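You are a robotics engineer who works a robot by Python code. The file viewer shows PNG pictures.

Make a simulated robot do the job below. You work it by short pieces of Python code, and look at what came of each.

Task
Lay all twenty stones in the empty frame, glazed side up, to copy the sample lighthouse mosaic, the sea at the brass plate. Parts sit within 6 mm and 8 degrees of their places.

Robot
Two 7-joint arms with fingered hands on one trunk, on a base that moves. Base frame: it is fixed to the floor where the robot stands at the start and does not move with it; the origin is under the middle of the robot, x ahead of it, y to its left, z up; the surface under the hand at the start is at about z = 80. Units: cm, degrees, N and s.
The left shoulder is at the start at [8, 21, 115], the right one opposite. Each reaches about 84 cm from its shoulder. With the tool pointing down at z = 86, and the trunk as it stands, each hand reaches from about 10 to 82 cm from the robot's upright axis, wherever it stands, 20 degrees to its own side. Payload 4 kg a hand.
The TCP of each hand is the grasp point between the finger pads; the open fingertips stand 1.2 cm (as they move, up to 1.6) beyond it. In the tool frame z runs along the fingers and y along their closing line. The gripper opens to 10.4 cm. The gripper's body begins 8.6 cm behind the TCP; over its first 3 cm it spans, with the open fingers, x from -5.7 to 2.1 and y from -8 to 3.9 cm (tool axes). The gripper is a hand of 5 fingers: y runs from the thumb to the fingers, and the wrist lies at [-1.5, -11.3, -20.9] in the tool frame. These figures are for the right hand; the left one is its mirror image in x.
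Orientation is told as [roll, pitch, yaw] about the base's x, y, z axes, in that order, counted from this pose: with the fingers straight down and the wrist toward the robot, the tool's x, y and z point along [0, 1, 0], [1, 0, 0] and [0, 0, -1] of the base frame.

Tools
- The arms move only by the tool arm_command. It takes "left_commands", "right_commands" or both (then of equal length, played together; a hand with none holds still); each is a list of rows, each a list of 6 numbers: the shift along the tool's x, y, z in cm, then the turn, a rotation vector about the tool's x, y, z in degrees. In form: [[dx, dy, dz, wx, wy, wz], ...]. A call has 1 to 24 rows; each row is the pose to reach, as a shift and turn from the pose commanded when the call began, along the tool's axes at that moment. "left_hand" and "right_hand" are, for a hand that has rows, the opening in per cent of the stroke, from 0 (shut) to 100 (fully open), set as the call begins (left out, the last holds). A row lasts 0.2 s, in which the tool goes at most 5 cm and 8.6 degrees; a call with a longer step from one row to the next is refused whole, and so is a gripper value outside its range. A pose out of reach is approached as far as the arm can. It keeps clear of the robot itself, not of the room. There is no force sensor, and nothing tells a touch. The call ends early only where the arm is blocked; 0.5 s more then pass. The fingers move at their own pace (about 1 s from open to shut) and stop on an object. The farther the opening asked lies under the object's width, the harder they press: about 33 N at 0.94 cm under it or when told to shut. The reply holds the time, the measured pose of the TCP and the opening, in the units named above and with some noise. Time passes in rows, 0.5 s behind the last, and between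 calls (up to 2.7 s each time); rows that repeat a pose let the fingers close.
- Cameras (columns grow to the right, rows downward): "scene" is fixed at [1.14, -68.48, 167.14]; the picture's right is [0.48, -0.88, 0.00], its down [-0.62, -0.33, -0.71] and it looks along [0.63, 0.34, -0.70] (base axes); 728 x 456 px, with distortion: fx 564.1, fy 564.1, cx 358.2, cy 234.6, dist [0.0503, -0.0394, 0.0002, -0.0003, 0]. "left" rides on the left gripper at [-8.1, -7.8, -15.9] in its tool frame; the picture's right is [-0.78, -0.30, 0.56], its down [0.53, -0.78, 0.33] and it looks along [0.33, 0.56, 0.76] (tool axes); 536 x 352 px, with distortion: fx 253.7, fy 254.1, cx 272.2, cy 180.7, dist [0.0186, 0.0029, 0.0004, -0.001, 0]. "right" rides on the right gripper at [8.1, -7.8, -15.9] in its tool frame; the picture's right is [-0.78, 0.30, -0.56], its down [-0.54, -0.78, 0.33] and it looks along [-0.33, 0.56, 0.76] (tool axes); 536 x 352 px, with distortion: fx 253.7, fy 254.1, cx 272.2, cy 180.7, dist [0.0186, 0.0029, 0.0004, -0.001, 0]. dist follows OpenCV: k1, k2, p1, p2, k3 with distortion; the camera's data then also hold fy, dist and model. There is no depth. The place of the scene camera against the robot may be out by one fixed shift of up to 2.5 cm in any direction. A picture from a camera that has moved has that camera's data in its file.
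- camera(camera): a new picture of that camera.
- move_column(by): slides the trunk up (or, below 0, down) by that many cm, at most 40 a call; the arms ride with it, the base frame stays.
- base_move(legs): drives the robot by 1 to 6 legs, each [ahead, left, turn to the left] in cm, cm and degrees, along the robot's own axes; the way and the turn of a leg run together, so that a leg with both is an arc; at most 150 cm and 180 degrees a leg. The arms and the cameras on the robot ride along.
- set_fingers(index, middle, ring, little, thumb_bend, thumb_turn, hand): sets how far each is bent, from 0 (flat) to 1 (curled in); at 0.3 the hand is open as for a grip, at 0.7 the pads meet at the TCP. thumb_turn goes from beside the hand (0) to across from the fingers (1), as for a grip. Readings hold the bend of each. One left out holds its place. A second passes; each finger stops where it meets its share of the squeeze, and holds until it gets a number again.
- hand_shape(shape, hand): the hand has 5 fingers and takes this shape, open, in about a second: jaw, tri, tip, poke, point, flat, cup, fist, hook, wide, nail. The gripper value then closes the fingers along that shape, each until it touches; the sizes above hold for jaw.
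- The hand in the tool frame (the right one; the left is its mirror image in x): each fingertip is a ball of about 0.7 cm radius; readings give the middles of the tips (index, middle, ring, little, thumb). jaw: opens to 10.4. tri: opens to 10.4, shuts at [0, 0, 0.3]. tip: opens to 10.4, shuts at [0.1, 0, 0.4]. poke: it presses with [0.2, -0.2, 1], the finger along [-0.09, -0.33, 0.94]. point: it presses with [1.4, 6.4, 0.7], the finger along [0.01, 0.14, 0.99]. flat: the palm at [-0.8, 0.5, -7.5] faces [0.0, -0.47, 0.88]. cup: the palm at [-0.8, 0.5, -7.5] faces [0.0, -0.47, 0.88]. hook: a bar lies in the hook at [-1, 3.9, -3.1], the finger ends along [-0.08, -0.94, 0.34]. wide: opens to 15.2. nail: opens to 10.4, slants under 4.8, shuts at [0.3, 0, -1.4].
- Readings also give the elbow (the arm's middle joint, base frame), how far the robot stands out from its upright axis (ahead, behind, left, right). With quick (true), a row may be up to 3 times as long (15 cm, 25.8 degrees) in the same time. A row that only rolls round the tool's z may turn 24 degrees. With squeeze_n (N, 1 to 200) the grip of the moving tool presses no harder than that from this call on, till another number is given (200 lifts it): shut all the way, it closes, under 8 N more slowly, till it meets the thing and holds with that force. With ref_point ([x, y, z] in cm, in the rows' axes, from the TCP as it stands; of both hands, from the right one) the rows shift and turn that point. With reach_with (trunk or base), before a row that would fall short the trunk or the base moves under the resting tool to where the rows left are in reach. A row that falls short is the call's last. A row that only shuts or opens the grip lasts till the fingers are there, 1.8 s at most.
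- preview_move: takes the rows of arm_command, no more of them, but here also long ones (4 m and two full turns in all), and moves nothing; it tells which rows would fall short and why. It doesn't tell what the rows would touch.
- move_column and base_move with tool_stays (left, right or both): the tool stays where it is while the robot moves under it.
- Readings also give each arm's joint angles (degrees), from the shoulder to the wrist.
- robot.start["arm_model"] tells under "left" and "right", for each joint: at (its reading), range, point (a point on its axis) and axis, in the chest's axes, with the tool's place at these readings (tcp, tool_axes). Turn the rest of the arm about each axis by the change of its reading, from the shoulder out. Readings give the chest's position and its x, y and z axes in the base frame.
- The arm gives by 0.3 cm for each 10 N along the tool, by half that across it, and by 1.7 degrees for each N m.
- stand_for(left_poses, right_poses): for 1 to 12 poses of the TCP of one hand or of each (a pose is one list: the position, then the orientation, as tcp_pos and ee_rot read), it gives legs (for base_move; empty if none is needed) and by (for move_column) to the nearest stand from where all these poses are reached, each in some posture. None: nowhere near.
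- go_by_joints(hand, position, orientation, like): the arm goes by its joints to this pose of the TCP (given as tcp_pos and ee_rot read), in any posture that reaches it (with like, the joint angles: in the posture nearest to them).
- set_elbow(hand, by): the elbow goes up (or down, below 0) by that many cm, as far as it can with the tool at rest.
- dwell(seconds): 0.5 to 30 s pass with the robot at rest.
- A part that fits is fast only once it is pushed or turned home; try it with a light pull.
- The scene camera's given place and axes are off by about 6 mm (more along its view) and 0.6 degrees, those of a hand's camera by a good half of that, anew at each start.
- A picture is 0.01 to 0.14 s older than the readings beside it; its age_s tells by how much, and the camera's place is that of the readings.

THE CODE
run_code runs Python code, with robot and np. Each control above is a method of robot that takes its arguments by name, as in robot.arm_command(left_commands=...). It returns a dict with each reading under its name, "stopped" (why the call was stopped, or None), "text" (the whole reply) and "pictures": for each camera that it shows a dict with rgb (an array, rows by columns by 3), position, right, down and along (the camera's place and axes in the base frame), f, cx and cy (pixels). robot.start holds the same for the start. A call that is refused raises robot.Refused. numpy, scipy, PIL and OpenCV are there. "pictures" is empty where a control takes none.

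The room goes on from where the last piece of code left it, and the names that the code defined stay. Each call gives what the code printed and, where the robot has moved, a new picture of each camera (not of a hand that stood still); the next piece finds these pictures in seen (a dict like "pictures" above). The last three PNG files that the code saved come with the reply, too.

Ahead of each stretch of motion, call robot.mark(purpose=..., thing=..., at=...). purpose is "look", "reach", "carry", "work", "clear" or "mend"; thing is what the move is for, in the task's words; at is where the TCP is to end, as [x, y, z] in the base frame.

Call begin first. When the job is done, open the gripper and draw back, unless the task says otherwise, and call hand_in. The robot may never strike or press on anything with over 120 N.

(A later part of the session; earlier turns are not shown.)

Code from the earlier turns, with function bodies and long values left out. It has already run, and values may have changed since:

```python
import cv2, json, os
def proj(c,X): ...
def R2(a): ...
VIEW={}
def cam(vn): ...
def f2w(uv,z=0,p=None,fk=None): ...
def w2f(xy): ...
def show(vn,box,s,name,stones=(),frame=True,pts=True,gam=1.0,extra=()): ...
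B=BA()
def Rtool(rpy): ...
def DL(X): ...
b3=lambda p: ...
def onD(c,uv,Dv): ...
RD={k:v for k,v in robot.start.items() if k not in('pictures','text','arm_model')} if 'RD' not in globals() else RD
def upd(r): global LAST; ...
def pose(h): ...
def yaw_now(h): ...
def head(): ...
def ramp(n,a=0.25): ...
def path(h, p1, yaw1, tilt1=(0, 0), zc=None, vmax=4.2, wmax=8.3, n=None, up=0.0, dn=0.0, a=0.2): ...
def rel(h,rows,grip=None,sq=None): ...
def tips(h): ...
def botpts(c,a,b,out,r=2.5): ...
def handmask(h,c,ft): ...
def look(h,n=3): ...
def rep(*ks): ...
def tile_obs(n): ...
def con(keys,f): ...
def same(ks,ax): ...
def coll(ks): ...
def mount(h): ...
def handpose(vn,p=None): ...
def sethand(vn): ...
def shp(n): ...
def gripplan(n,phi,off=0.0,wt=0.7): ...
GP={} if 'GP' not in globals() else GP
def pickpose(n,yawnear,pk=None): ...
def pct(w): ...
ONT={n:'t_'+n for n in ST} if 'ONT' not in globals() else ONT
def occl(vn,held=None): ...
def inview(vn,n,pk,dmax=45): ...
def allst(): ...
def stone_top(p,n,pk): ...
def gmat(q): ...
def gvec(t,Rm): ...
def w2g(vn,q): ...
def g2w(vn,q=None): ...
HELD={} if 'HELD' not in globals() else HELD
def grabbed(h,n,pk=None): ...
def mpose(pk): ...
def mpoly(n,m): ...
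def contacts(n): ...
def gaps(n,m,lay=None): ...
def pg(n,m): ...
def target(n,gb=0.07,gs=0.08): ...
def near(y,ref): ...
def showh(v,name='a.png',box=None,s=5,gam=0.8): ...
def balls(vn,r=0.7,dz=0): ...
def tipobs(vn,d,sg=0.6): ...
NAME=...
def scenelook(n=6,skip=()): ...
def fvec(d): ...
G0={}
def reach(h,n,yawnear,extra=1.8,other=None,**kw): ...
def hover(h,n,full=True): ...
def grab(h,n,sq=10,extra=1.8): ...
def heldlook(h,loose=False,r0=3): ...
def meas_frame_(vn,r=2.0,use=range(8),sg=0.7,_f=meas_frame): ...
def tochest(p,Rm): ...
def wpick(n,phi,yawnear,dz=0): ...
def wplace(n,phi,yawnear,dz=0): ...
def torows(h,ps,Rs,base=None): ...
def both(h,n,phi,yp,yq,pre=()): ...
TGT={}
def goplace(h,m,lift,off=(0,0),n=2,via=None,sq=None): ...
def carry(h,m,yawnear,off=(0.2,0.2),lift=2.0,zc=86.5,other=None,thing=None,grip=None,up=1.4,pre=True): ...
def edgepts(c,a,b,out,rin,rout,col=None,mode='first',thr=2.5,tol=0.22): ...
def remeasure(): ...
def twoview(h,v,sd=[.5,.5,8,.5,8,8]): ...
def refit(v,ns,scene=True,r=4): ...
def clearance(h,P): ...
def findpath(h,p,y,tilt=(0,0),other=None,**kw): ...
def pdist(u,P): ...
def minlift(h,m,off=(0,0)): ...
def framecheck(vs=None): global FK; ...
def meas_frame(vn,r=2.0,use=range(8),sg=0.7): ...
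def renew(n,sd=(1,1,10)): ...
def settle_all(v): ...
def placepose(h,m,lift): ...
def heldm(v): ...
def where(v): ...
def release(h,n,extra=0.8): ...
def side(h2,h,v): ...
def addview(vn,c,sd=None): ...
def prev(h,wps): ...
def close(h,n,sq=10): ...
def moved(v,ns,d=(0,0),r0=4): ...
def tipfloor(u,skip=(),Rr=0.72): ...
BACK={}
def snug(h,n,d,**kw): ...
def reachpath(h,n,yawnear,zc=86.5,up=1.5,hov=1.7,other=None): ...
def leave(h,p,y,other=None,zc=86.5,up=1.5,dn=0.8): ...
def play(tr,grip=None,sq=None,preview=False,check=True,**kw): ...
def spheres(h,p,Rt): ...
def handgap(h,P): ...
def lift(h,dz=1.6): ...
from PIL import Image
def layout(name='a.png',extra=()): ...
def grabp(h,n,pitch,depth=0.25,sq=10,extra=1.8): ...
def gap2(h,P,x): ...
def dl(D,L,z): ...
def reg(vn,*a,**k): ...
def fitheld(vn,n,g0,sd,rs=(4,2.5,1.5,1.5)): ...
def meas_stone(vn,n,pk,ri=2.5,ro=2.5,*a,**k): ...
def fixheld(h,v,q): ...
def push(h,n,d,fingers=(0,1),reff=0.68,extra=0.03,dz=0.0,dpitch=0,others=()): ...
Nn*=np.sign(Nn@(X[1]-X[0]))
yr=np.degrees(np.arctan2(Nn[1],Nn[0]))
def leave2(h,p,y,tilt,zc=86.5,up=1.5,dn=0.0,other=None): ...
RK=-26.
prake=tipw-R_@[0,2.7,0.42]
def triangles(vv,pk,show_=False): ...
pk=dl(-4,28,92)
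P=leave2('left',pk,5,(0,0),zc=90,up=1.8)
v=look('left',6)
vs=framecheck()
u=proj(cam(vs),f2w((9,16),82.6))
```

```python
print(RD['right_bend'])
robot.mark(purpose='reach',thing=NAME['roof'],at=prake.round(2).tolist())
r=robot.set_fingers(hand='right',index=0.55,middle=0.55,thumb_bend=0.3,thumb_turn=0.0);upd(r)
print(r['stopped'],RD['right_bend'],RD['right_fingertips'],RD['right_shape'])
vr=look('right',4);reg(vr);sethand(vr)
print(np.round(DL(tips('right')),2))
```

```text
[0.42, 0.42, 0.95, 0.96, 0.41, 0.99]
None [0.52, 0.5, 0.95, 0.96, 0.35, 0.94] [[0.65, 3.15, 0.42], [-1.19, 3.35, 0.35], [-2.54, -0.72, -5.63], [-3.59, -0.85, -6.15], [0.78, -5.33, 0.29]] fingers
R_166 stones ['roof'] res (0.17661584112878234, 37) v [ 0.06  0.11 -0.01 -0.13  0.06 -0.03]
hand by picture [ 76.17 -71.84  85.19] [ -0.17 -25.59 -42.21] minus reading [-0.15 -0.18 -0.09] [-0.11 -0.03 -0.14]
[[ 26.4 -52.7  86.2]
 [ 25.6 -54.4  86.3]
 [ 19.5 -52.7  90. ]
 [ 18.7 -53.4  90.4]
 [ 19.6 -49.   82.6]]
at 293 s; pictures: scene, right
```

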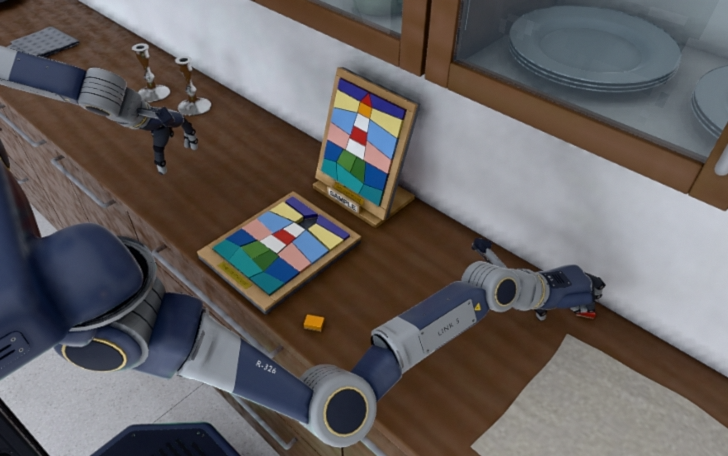

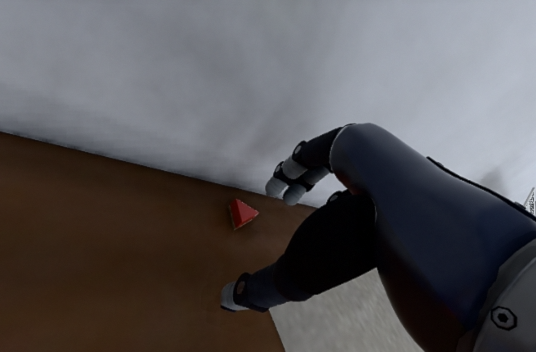

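```python
r=robot.camera(camera='right');upd(r);print(r['text'][:1500]);print(RD['right_bend'],RD['right_fingertips'])
Image.fromarray(r['pictures']['right']['rgb']).resize((1072,704)).save('a.png')
```

```text
taken
[0.52, 0.5, 0.95, 0.96, 0.35, 0.94] [[0.65, 3.15, 0.42], [-1.19, 3.35, 0.35], [-2.54, -0.72, -5.63], [-3.59, -0.85, -6.15], [0.78, -5.33, 0.29]]
at 293 s; pictures: a.png
```

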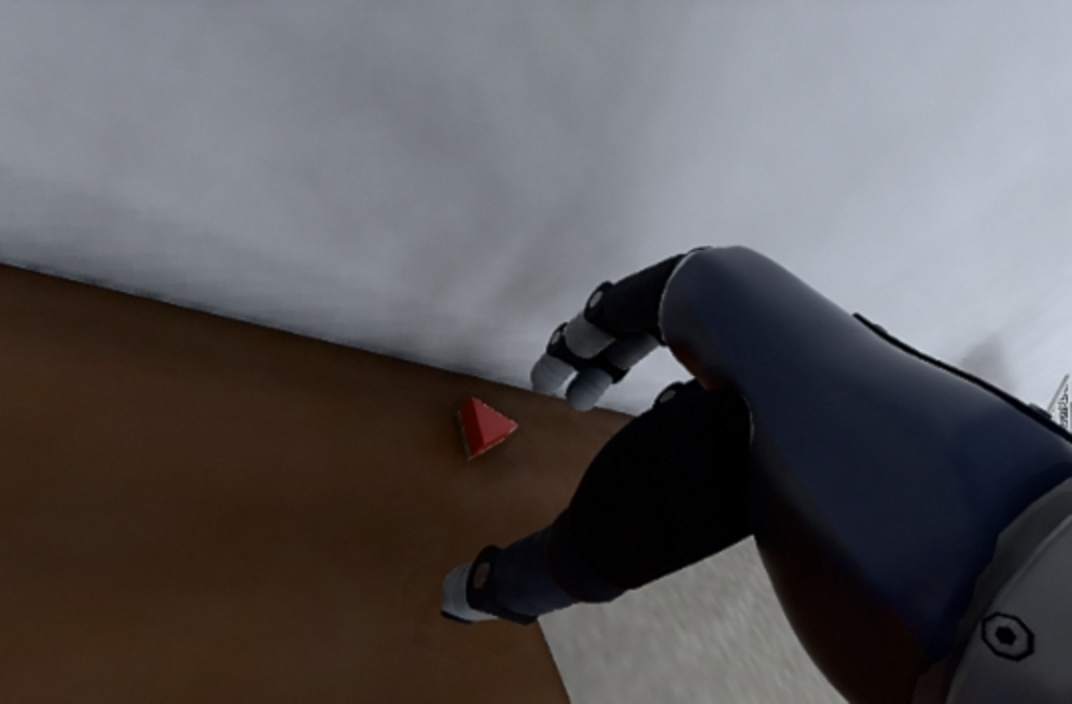

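```python
p0=pose('right')[0];e=np.r_[0,RK,yr]
play({'right':np.array([np.r_[p0+Nn*1.0,e],np.r_[p0+Nn*2.0,e]])},sq=30)
print(RD['right_bend'],RD['right_fingertips'])
if RD['right_bend'][5]>0.2:
    r=robot.set_fingers(hand='right',index=0.55,middle=0.55,thumb_bend=0.3,thumb_turn=0.0);upd(r);print(r['text'][:300])
    print(RD['right_bend'],RD['right_fingertips'])
vr=look('right',4);reg(vr);sethand(vr)
print(np.round(DL(tips('right')),2))
```

```text
right at [ 77.81 -73.09  85.37] [  0.2 -26.2 -42.2] err [0.24 0.03 0.26] [-0.   -0.27 -0.03] w 8.3 rows 2
[0.55, 0.55, 0.95, 0.96, 0.34, 0.66] [[0.62, 2.57, 0.4], [-1.05, 2.73, 0.43], [-2.54, -0.72, -5.63], [-3.59, -0.85, -6.15], [5.07, -5.91, -0.97]]
t: 295.0
left_tcp_pos: [69.43, 12.39, 91.87]
left_ee_rot: [-0.4, 0.2, 5.1]
left_grip_width: 8.27
left_shape: tri
left_bend: [0.38, 0.39, 0.95, 0.96, 0.38, 0.99]
left_fingertips: [[-0.91, 4.83, 0.4], [0.9, 4.81, 0.39], [2.51, -0.67, -5.53], [3.67, -0.8, -6.2], [0.01, -4.8, 0.32]]
left_joint angles: [
[0.55, 0.55, 0.95, 0.96, 0.29, 0.18] [[0.62, 2.57, 0.4], [-1.05, 2.73, 0.43], [-2.54, -0.72, -5.63], [-3.59, -0.85, -6.15], [10.17, -3.95, -5.8]]
R_167 stones ['roof'] res (0.27112073957661026, 6) v [ 0.06 -0.02  0.01  0.02  0.07 -0.01]
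hand by picture [ 77.7  -73.15  85.37] [  0.15 -26.19 -42.34] minus reading [-0.07 -0.07  0.05] [-0.03  0.04 -0.06]
[[ 27.7 -53.4  86.1]
 [ 27.  -54.9  86.2]
 [ 21.2 -53.6  90.1]
 [ 20.4 -54.3  90.5]
 [ 24.6 -40.9  88.9]]
at 295 s; pictures: scene, right
```

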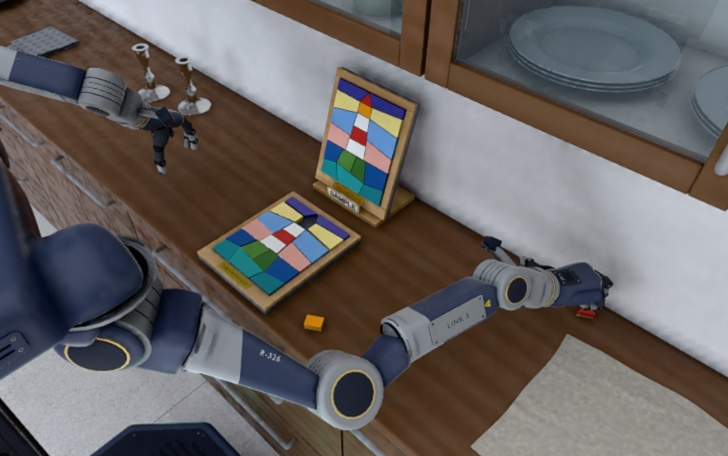

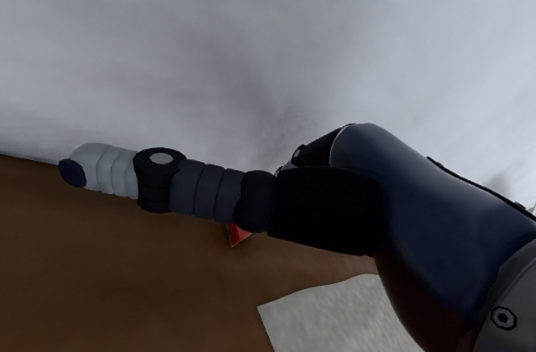

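```python
ftm=np.array(RD['right_fingertips'])[[0,1]].mean(0);R_=Rtool([0,RK,yr])
X=stone_top(B.p,'roof',ONT['roof'])[0];tipw=(X[1]+X[2])/2+Nn*1.25;tipw[2]=B.p['tz'][0]+1.12;prake=tipw-R_@ftm;p0=pose('right')[0]
print(DL(tipw),(prake-p0).round(2),[DL(prake+R_@t)[0].round(1) for t in([2.4,5.2,-4],[1,4.1,-9],[10.5,-2,-7.5],[-5.8,4,-6])])
e=np.r_[0,RK,yr];d=prake-p0
rows=np.array([np.r_[p0+d*[a,a,b],e] for a,b in((0.35,0.1),(0.8,0.35),(1,0.65),(1,0.9),(1,1))])
play({'right':rows})
print(RD['right_bend'],RD['right_fingertips']);print(np.round(DL(tips('right')),2))
vr=look('right',4);vs=look('scene',4)
u=proj(cam(vs),X.mean(0));show(vs,(u[0]-45,u[1]-45,u[0]+45,u[1]+25),12,'b.png',[('roof',ONT['roof'])],frame=False,gam=.7)
showh(vr,gam=.6)
```

```text
[[ 29.7 -55.1  81.2]] [ 2.01 -1.54 -4.93] [array([ 31.2, -53. ,  86.3]), array([ 27.8, -52.7,  90.3]), array([ 27.9, -42.1,  86.3]), array([ 25.7, -59.3,  87.6])]
right at [ 79.74 -74.77  80.49] [  0.1 -26.1 -41.7] err [ 0.03 -0.08  0.05] [ 0.   -0.13  0.43] w 12.83 rows 5
[0.55, 0.55, 0.95, 0.97, 0.33, 0.02] [[0.62, 2.57, 0.4], [-1.05, 2.73, 0.43], [-2.54, -0.72, -5.63], [-3.59, -0.85, -6.15], [10.76, -2.93, -8.03]]
[[ 30.1 -54.4  81.3]
 [ 29.4 -56.   81.3]
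 [ 23.6 -54.7  85.2]
 [ 22.8 -55.4  85.6]
 [ 27.  -41.4  86.4]]
at 297 s; pictures: scene, right, b.png, a.png
```

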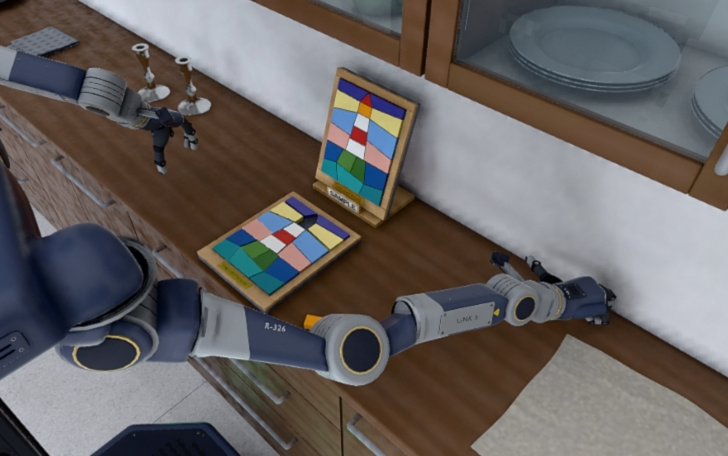

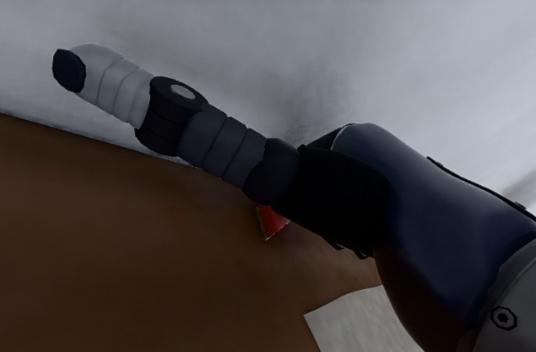

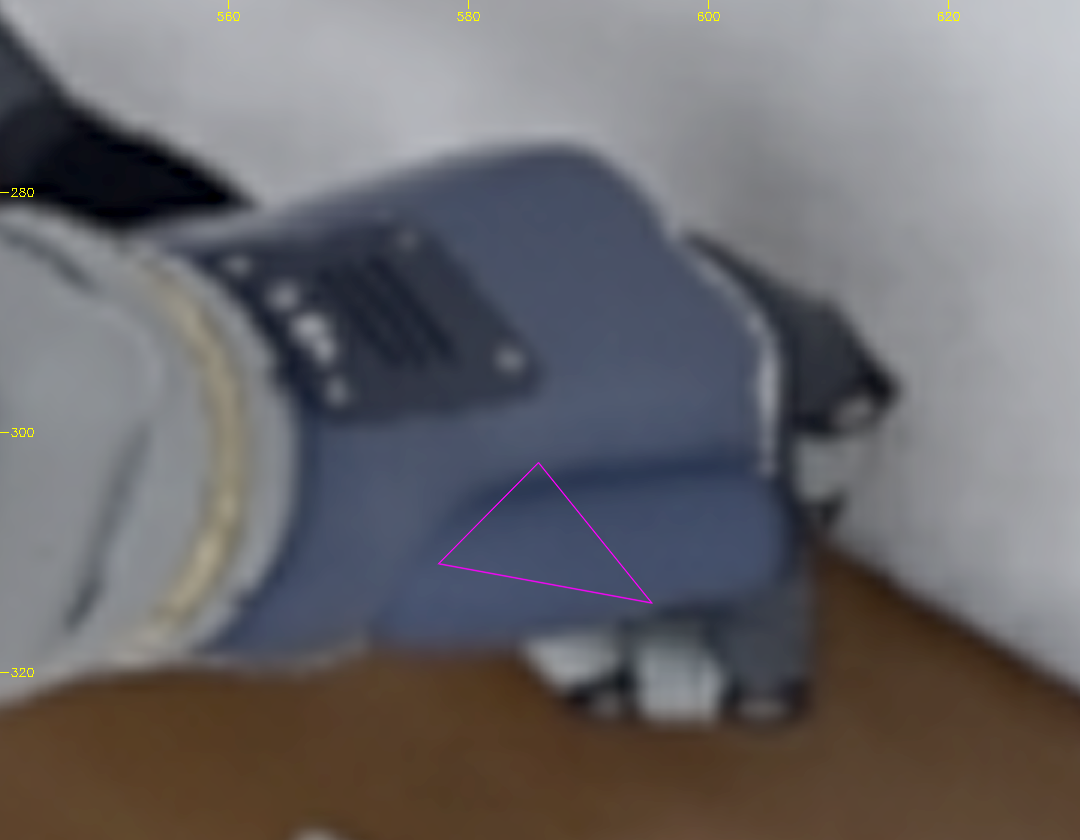

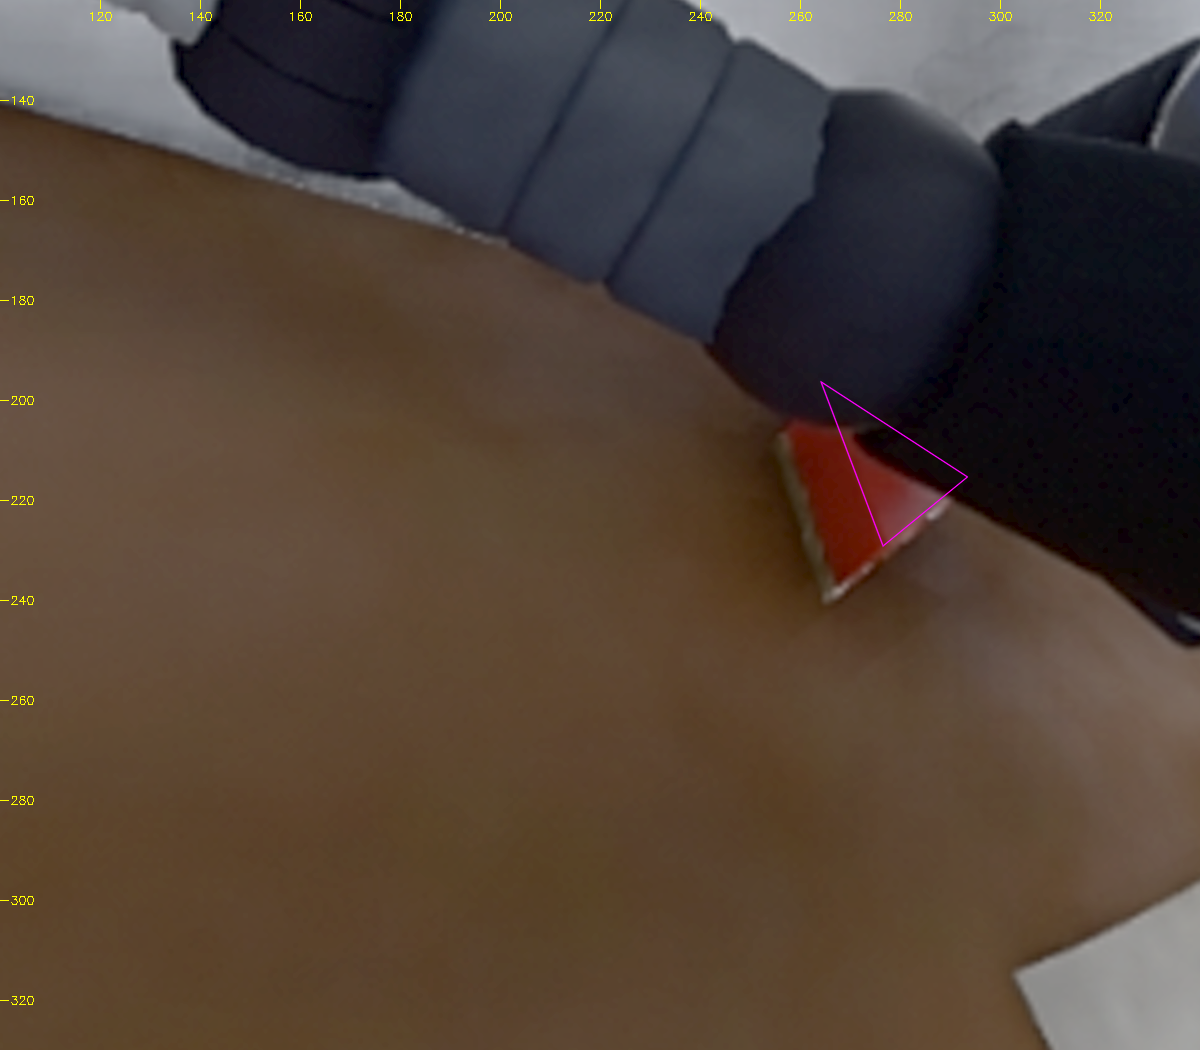

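```python
q=B.p[ONT['roof']];c0=np.r_[q[:2]+R2(q[2])@[0.15,0.03],81.45]
for s in(10,12,14,16):
    c=c0-Nn*s;print(s,DL(c)[0].round(1),end=' ');prev('right',[np.r_[c+[0,0,4],-20,-10],np.r_[c+[0,0,1.7],q[2]+95,0],np.r_[c,q[2]+95,-3]])
```

```text
10 [ 19.  -49.4  81.4] rows->wp [0, 1, 2] right hand would fall short: row 2, 3 (row 2: joint 4 at its end (1 is at the shoulder); short by 0.7 cm and 11.0 degrees; no clear posture reaches the last pose from here; it does with the base 10.0 cm ahead and 0.0 to the left; it does with the tool turned by [-28.0, -10.0, -2.0] degrees about the base axes; with reach_with the robot looks for a place from which the rows are in reach)
12 [ 17.2 -48.5  81.4] rows->wp [0, 1, 2] right hand would fall short: row 2, 3 (row 2: joint 4 at its end (1 is at the shoulder); short by 0.3 cm and 3.0 degrees; the last pose is in reach with the trunk moved by -10.0 cm; with reach_with the robot looks for a place from which the rows are in reach)
14 [ 15.5 -47.6  81.4] rows->wp [0, 1, 2] every row is in reach
16 [ 13.7 -46.6  81.4] rows->wp [0, 1, 2] every row is in reach
at 297 s; pictures: scene
```

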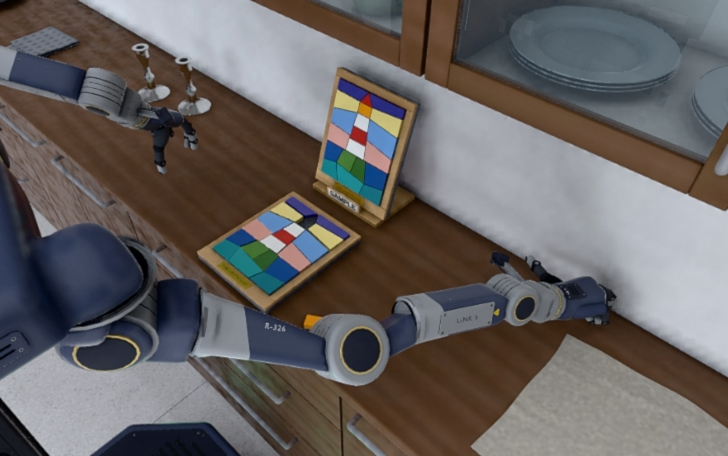

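```python
p0=pose('right')[0];e=np.r_[0,RK,yr];S=[0.35,0.8,1.6,2.8,4.3,6,7.7,9.4,11.1,12.8,14.3,15.6,16.6,17.2,17.5]
rows=np.array([np.r_[p0-Nn*s-[0,0,0.15],e] for s in S])
robot.mark(purpose='work',thing=NAME['roof'],at=rows[-1][:3].round(2).tolist())
play({'right':rows})
print(RD['right_bend'],RD['right_fingertips']);print(np.round(DL(tips('right')),2))
q=B.p[ONT['roof']].copy();q[:2]-=Nn[:2]*16.95;B.add('t_roofb',q,[.6,.6,8]);ONT['roof']='t_roofb'
vr=look('right',4);showh(vr,gam=.6)
```

```text
right at [ 67.01 -62.98  80.2 ] [  0.2 -26.1 -42.2] err [ 0.26  0.06 -0.14] [ 0.07 -0.19 -0.03] w 12.83 rows 15
[0.55, 0.55, 0.95, 0.97, 0.33, 0.02] [[0.62, 2.57, 0.4], [-1.05, 2.73, 0.43], [-2.54, -0.72, -5.63], [-3.59, -0.85, -6.15], [10.76, -2.93, -8.03]]
[[ 14.8 -46.2  81. ]
 [ 14.2 -47.7  81. ]
 [  8.4 -46.4  84.9]
 [  7.6 -47.2  85.3]
 [ 11.9 -33.2  86.2]]
at 301 s; pictures: scene, right, a.png
```

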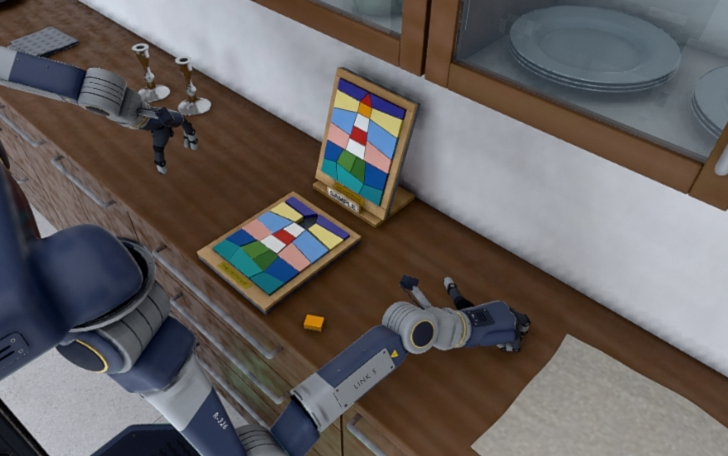

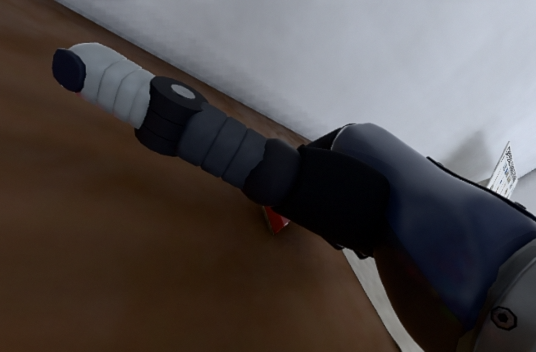

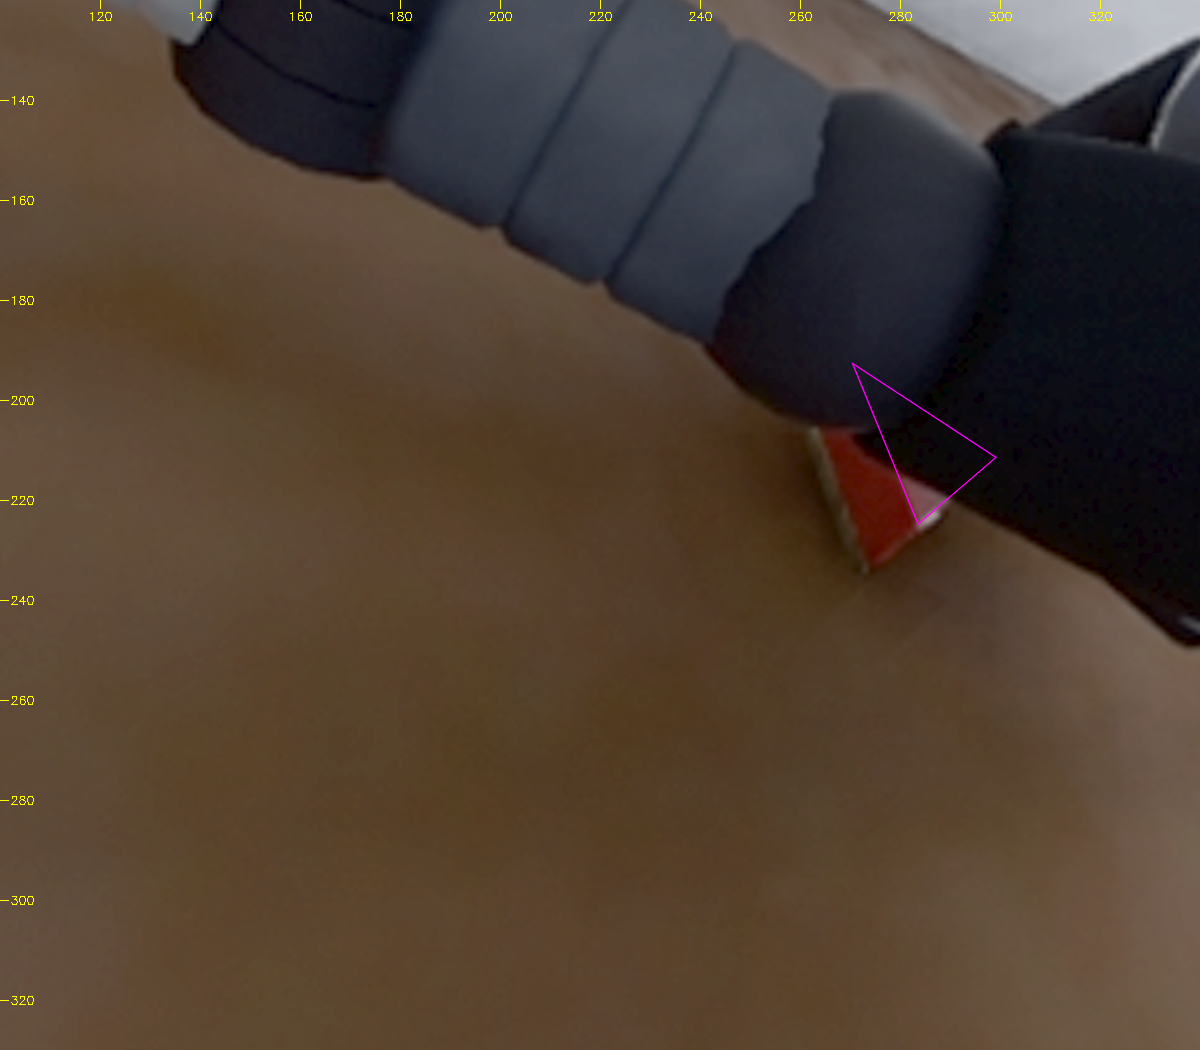

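```python
GP['roof']=dict(c=np.array([0.15,0.05]),phi=90.0,w=2.4);DEPTH=0.3
p,y=pickpose('roof',15,ONT['roof']);print(p,y)
BACK['right']=Nn*0.5+[0,0,0.3]
P=leave2('right',p+[0,0,1.9],y,(0,0),zc=85.5,up=2.5,dn=0.8);print(len(P));print(P.round(1))
```

```text
[ 67.38970488 -63.70931551  81.45277845] 15.303526667960995
path variant 1 0 clearance (np.float64(12.7), 'fingers/wall')
12
[[ 67.4 -63.3  80.6   0.2 -26.1 -42.2]
 [ 67.4 -63.3  82.    0.2 -26.1 -42.2]
 [ 67.4 -63.3  83.7   0.2 -24.8 -39.3]
 [ 67.4 -63.4  84.8   0.2 -21.8 -32.7]
 [ 67.4 -63.4  85.3   0.1 -18.6 -25.6]
 [ 67.4 -63.5  85.5   0.1 -15.4 -18.5]
 [ 67.4 -63.5  85.5   0.1 -12.1 -11.4]
 [ 67.4 -63.6  85.4   0.1  -8.9  -4.4]
 [ 67.4 -63.6  85.2   0.   -5.7   2.7]
 [ 67.4 -63.7  84.8   0.   -2.7   9.3]
 [ 67.4 -63.7  84.3   0.   -0.6  14. ]
 [ 67.4 -63.7  83.4   0.    0.   15.3]]
at 301 s; pictures: scene
```

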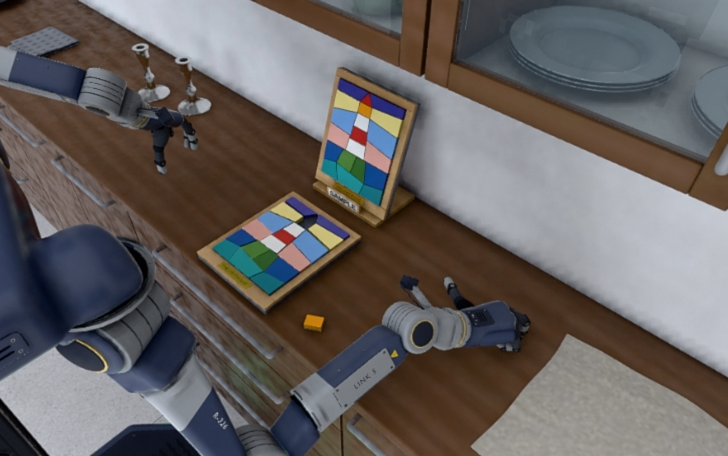

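```python
robot.mark(purpose='reach',thing=NAME['roof'],at=p.round(2).tolist())
play({'right':P[:4]});TGT.pop('right',None)
play({'right':P[4:]},grip={'right':pct(3.8)},sq=20)
print(RD['right_shape'],RD['right_bend'],RD['right_fingertips'],RD['right_grip_width'])
vr=look('right',4);showh(vr,gam=.7)
```

```text
right at [ 67.04 -63.39  84.8 ] [ -0.1 -21.5 -32.4] err [-0.34 -0.01  0.04] [-0.06  0.37  0.19] w 12.84 rows 4
right at [ 67.55 -63.7   83.31] [-0.1 -0.1 15.1] err [ 0.16  0.01 -0.04] [-0.07 -0.12 -0.2 ] w 3.84 rows 8
tri [0.56, 0.56, 0.95, 0.96, 0.55, 1.0] [[0.89, 2.64, 0.41], [-0.87, 2.59, 0.37], [-2.5, -0.73, -5.56], [-3.59, -0.85, -6.15], [-0.02, -2.67, 0.33]] 3.84
at 305 s; pictures: scene, right, a.png
```

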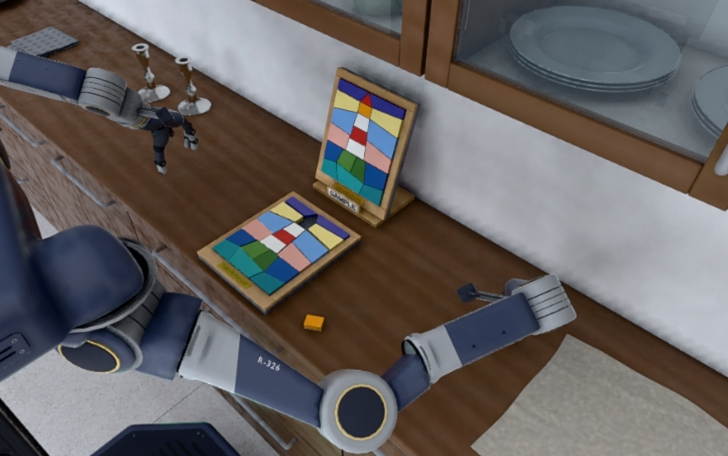

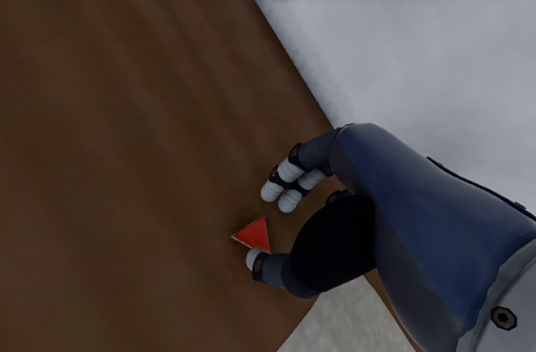

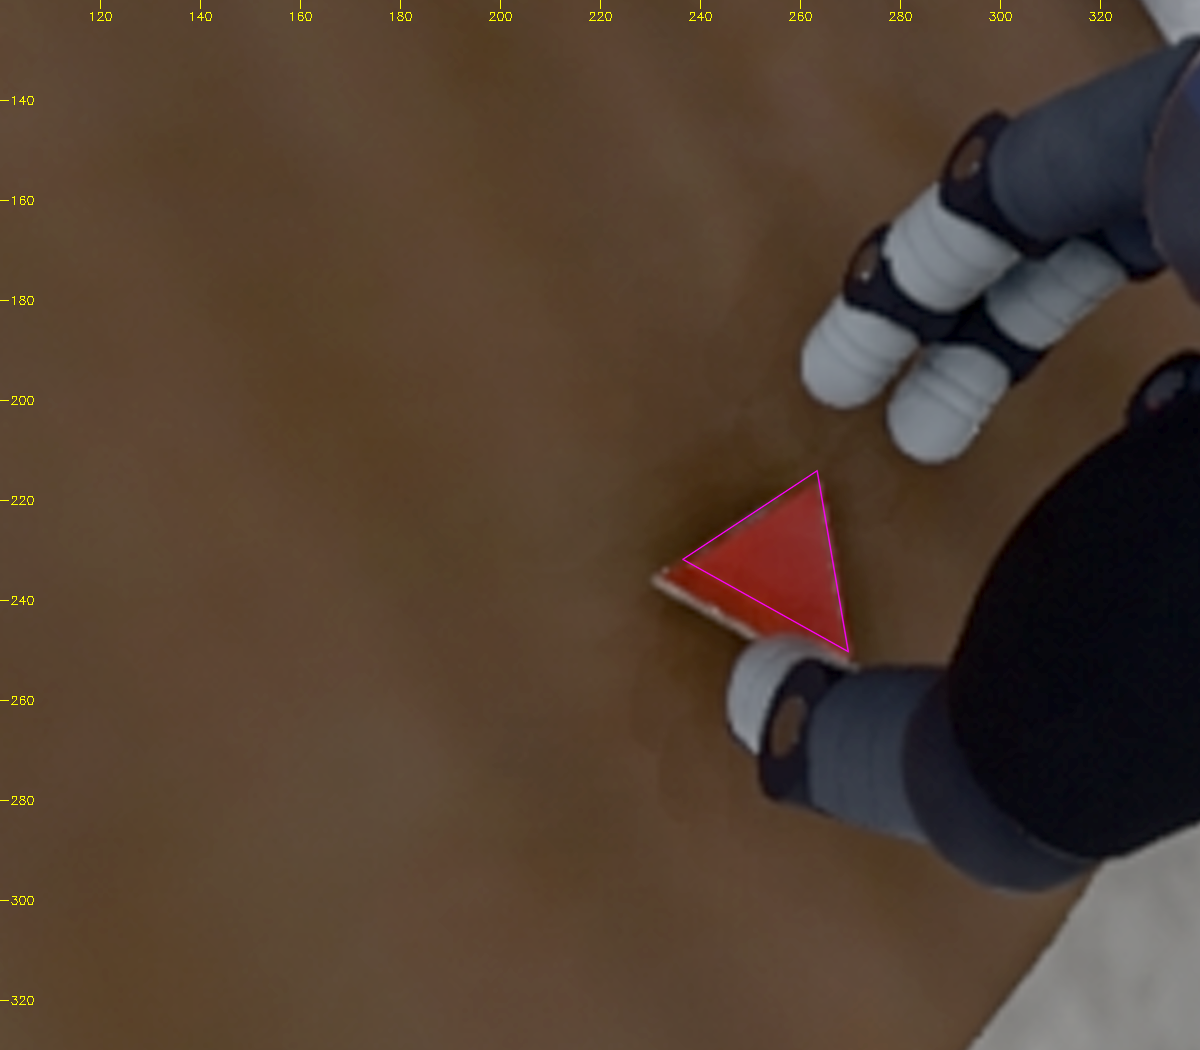

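```python
vr=look('right',8);pk=ONT['roof']
for r_ in(3,2.5,1.5,1.5):
    meas_stone(vr,'roof',pk,r_,r_,bottom=r_<2);res=B.solve([pk,'v_'+vr],[(vr,'roof',pk)],hub=1.2 if r_>2 else .35)
print(B.p[pk],res);sethand(vr);triangles(vr,pk)
p,y=pickpose('roof',yaw_now('right'),pk);print((p-pose('right')[0]).round(2),y-yaw_now('right'))
showh(vr,box=(220,200,290,270),s=13,gam=.7)
```

```text
[ 67.26254979 -63.71374533 -75.51322143] (0.12559674358370276, 52)
hand by picture [ 67.53 -63.64  83.24] [-0.12 -0.07 15.16] minus reading [-0.02  0.06 -0.07] [-0.03  0.03  0.06]
R_172 angles [np.float64(58.3), np.float64(54.9), np.float64(66.8)] sides [3.35 3.1  2.98]
[-0.19 -0.2  -1.79] -0.6771676903044863
at 305 s; pictures: a.png
```

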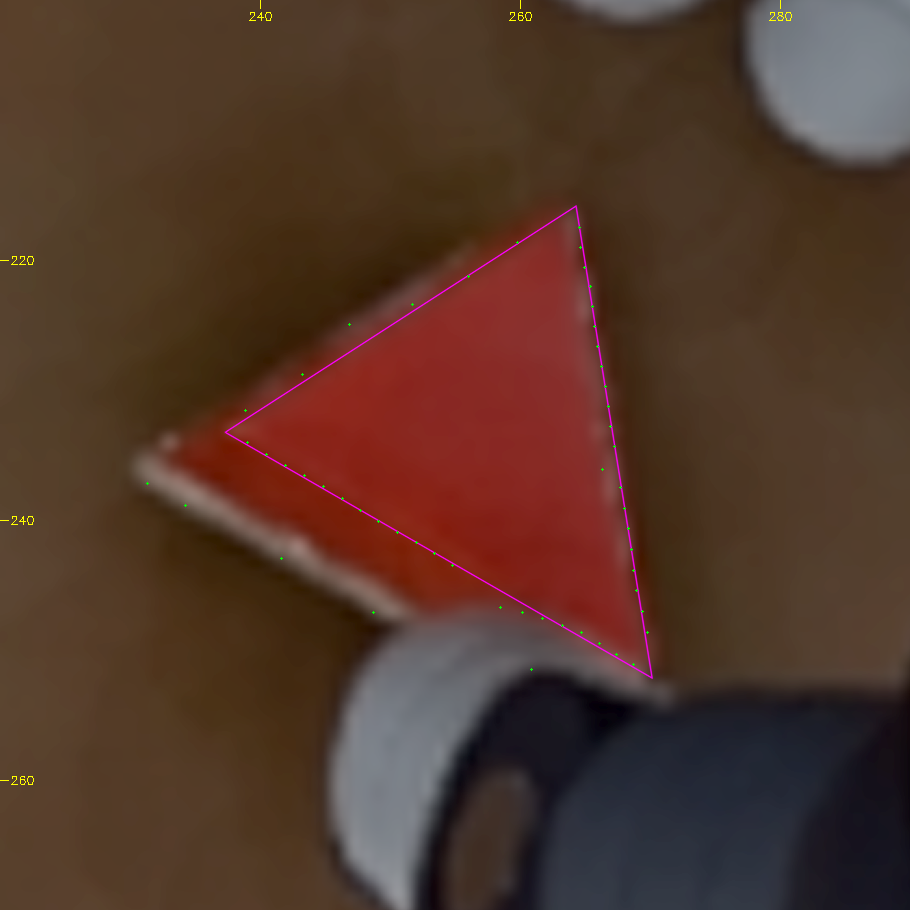

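```python
h='right';n='roof';p,y=pickpose(n,yaw_now(h),ONT[n]);p=p.copy();p[2]=B.p['tz'][0]+B.p['h'][0]-0.3+0.345
robot.mark(purpose='reach',thing=NAME[n],at=p.round(2).tolist())
play({h:path(h,p,y,(0,-1.5),n=2)})
vr=look(h);reg(vr);sethand(vr)
X=stone_top(B.p,n,ONT[n])[0];p0,Rt=pose(h);print('corners in tool',((X-p0)@Rt).round(2).tolist());print(np.array(RD['right_fingertips'])[[0,1,4]].tolist(),(B.p['tz'][0]+B.p['h'][0]-tips(h)[[0,1,4],2]).round(2))
showh(vr,box=(220,180,320,280),s=9,gam=.7)
```

```text
right at [ 67.42 -63.89  81.38] [ 0.2 -1.3 14.8] err [ 0.02 -0.07 -0.03] [0.14 0.24 0.32] w 3.83 rows 2
R_173 stones ['roof'] res (0.1677880230716667, 52) v [-0.02 -0.04  0.    0.03 -0.01  0.04]
hand by picture [ 67.38 -63.85  81.38] [ 0.32 -1.35 14.68] minus reading [-0.04  0.04  0.  ] [ 0.13 -0.02 -0.11]
corners in tool [[1.59, -0.87, -0.03], [-1.55, -0.88, -0.05], [-0.0, 1.56, 0.02]]
[[0.89, 2.64, 0.41], [-0.87, 2.59, 0.37], [-0.02, -2.67, 0.33]] [0.36 0.33 0.41]
at 306 s; pictures: scene, right, a.png
```

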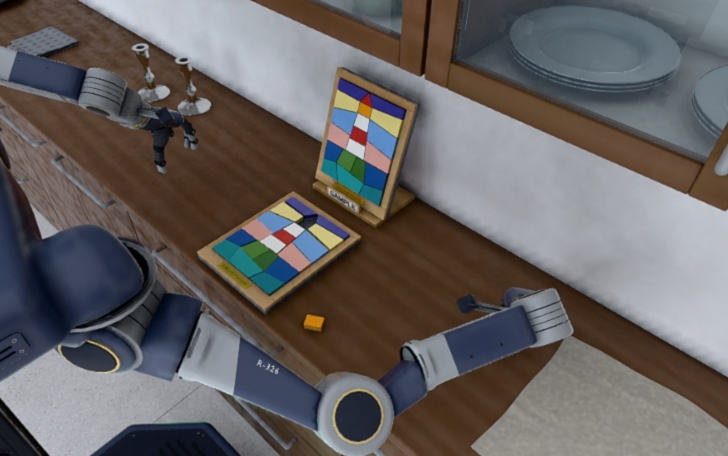

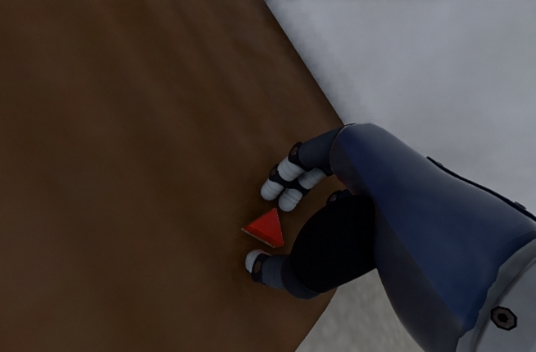

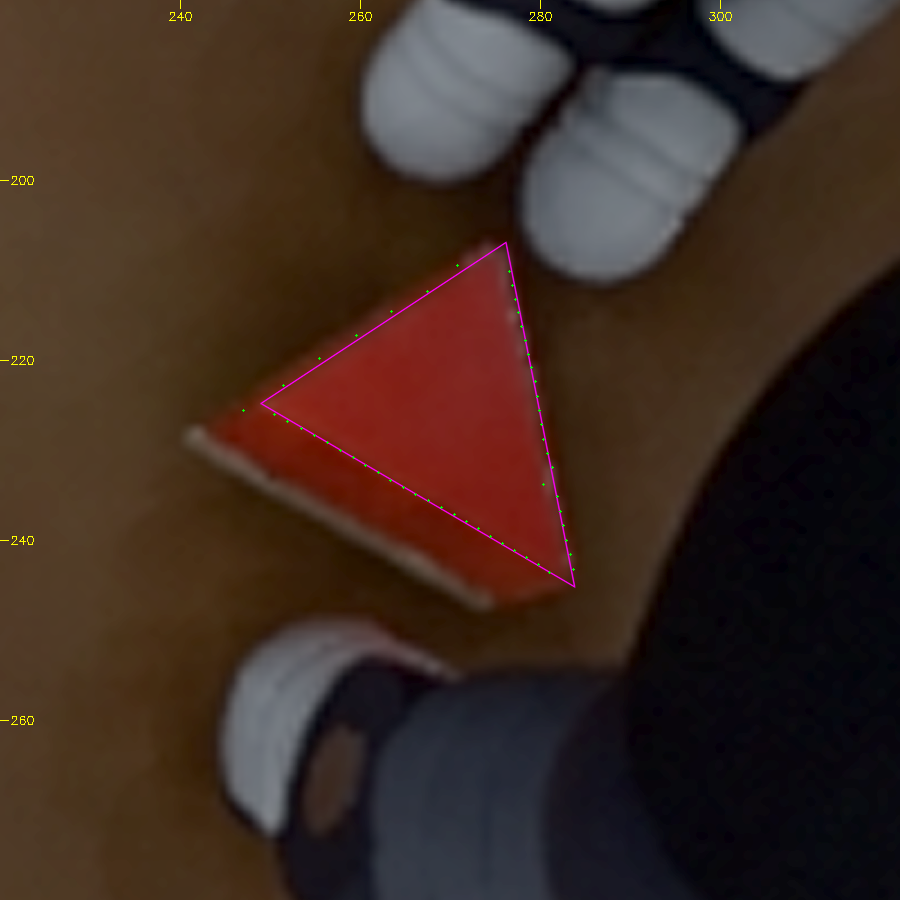

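```python
r=rel('right',[[0]*6],grip=0,sq=8);print(r['right_grip_width'],np.array(r['right_fingertips'])[[0,1,4]].tolist())
vr=grabbed('right','roof');G0['right']=HELD['right'][1].copy();print((B.p['tz'][0]+B.p['h'][0]-tips('right')[[0,1,4],2]).round(2))
showh(vr,box=(220,180,320,280),s=9,gam=.7)
```

```text
1.12 [[0.73, 1.11, 0.39], [-0.85, 1.13, 0.3], [-0.01, -1.24, 0.19]]
R_174 nothing known in view
held roof [  0.34   0.38 -84.62   0.01  -0.26   1.34] change [ 0.37  0.17  5.57 -0.    0.    0.02] sd [0.02 0.02 0.87 0.02 0.2  0.2 ] [ 0.47 36.  ]
hand by picture [ 67.35 -63.92  81.4 ] [ 0.27 -1.32 14.67] minus reading [-0.05 -0.01  0.01] [ 0.07 -0.   -0.13]
[0.37 0.28 0.22]
at 307 s; pictures: scene, right, a.png
```

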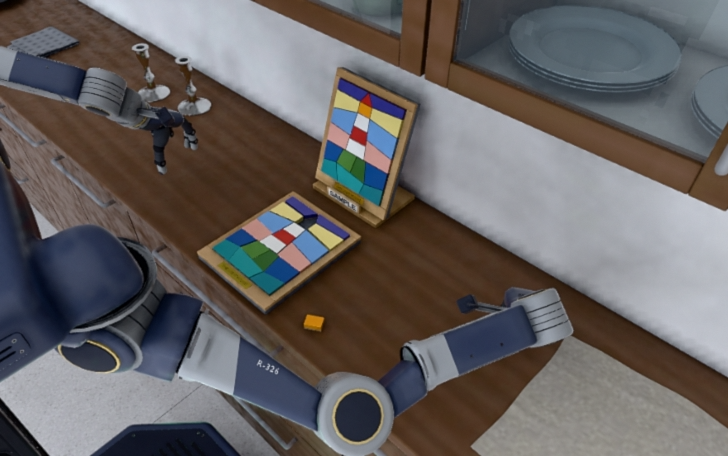

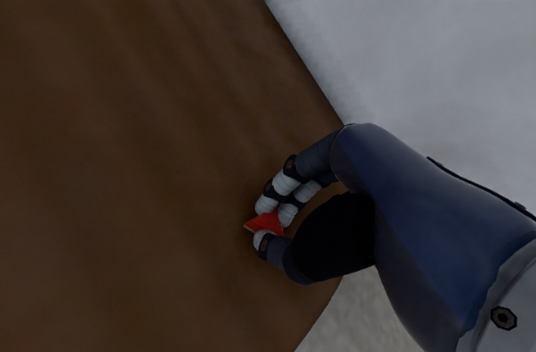

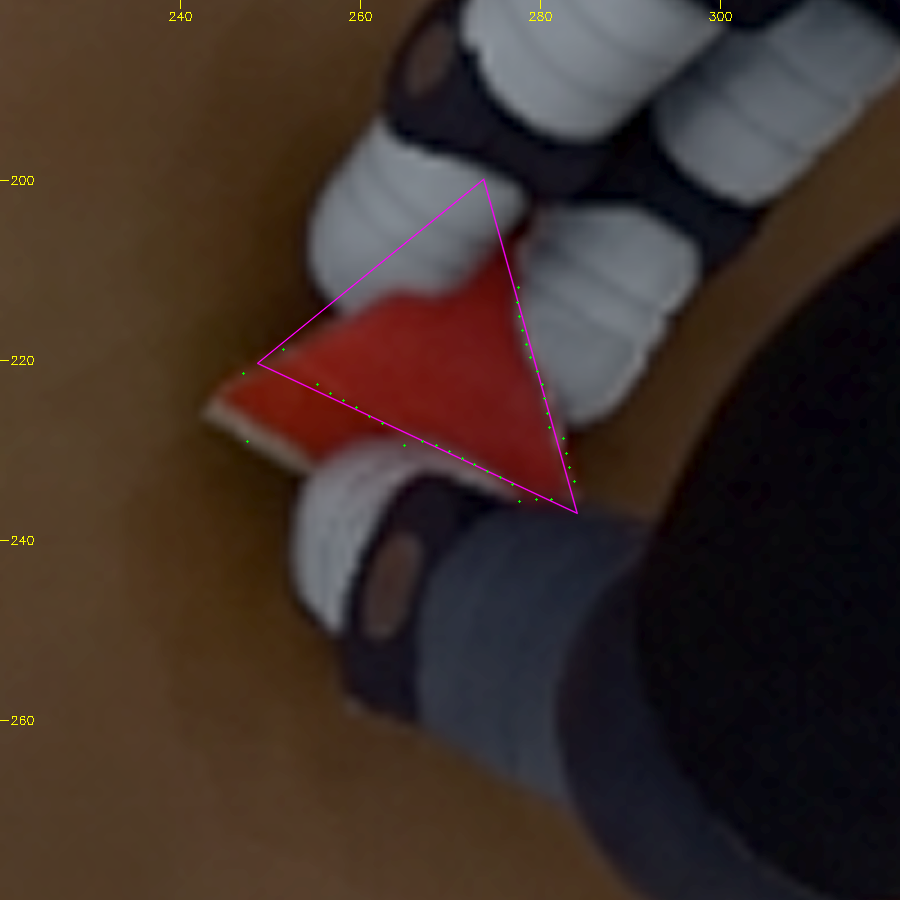

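```python
def drawheld(v,n,q,box=(230,190,300,260),s=13,name='a.png',gam=.6):
    B.p['g_'+v][:]=q;X,up=stone_top(B.p,n,'g_'+v);Xb=X-B.p['h'][0]*up;c=cam(v)
    im=VIEW[v]['rgb'].astype(float)[box[1]:box[3],box[0]:box[2]];im=(255*np.clip(im/255,0,1)**gam).astype(np.uint8);im=cv2.resize(im,None,fx=s,fy=s,interpolation=cv2.INTER_CUBIC)
    T=lambda Y:np.int32(np.round((np.array([proj(c,x) for x in Y])-box[:2]+.5)*s))
    cv2.polylines(im,[T(X)],True,(255,0,255),1);cv2.polylines(im,[T(Xb)],True,(0,255,255),1);Image.fromarray(im).save(name)
vr=look('right',8);qpre=np.array([-0.03,0.21,-90.2,0.01,-0.26,1.32]);B.add('g_'+vr,qpre,[1,1,1,1,1,1])
B.add('g_R_173',qpre,[1,1,1,1,1,1]);qpre=w2g('R_173',np.r_[B.p['t_roofb'],B.p['tz'][0]+B.p['h'][0],0,0]);print(qpre.round(2))
drawheld('R_173','roof',qpre,name='b.png')
QR=qpre+[0.2,0,0,0,0,0];drawheld(vr,'roof',QR)
```

```text
[ -0.08   0.16 -90.2    0.02  -0.32   1.35]
at 307 s; pictures: b.png, a.png
```

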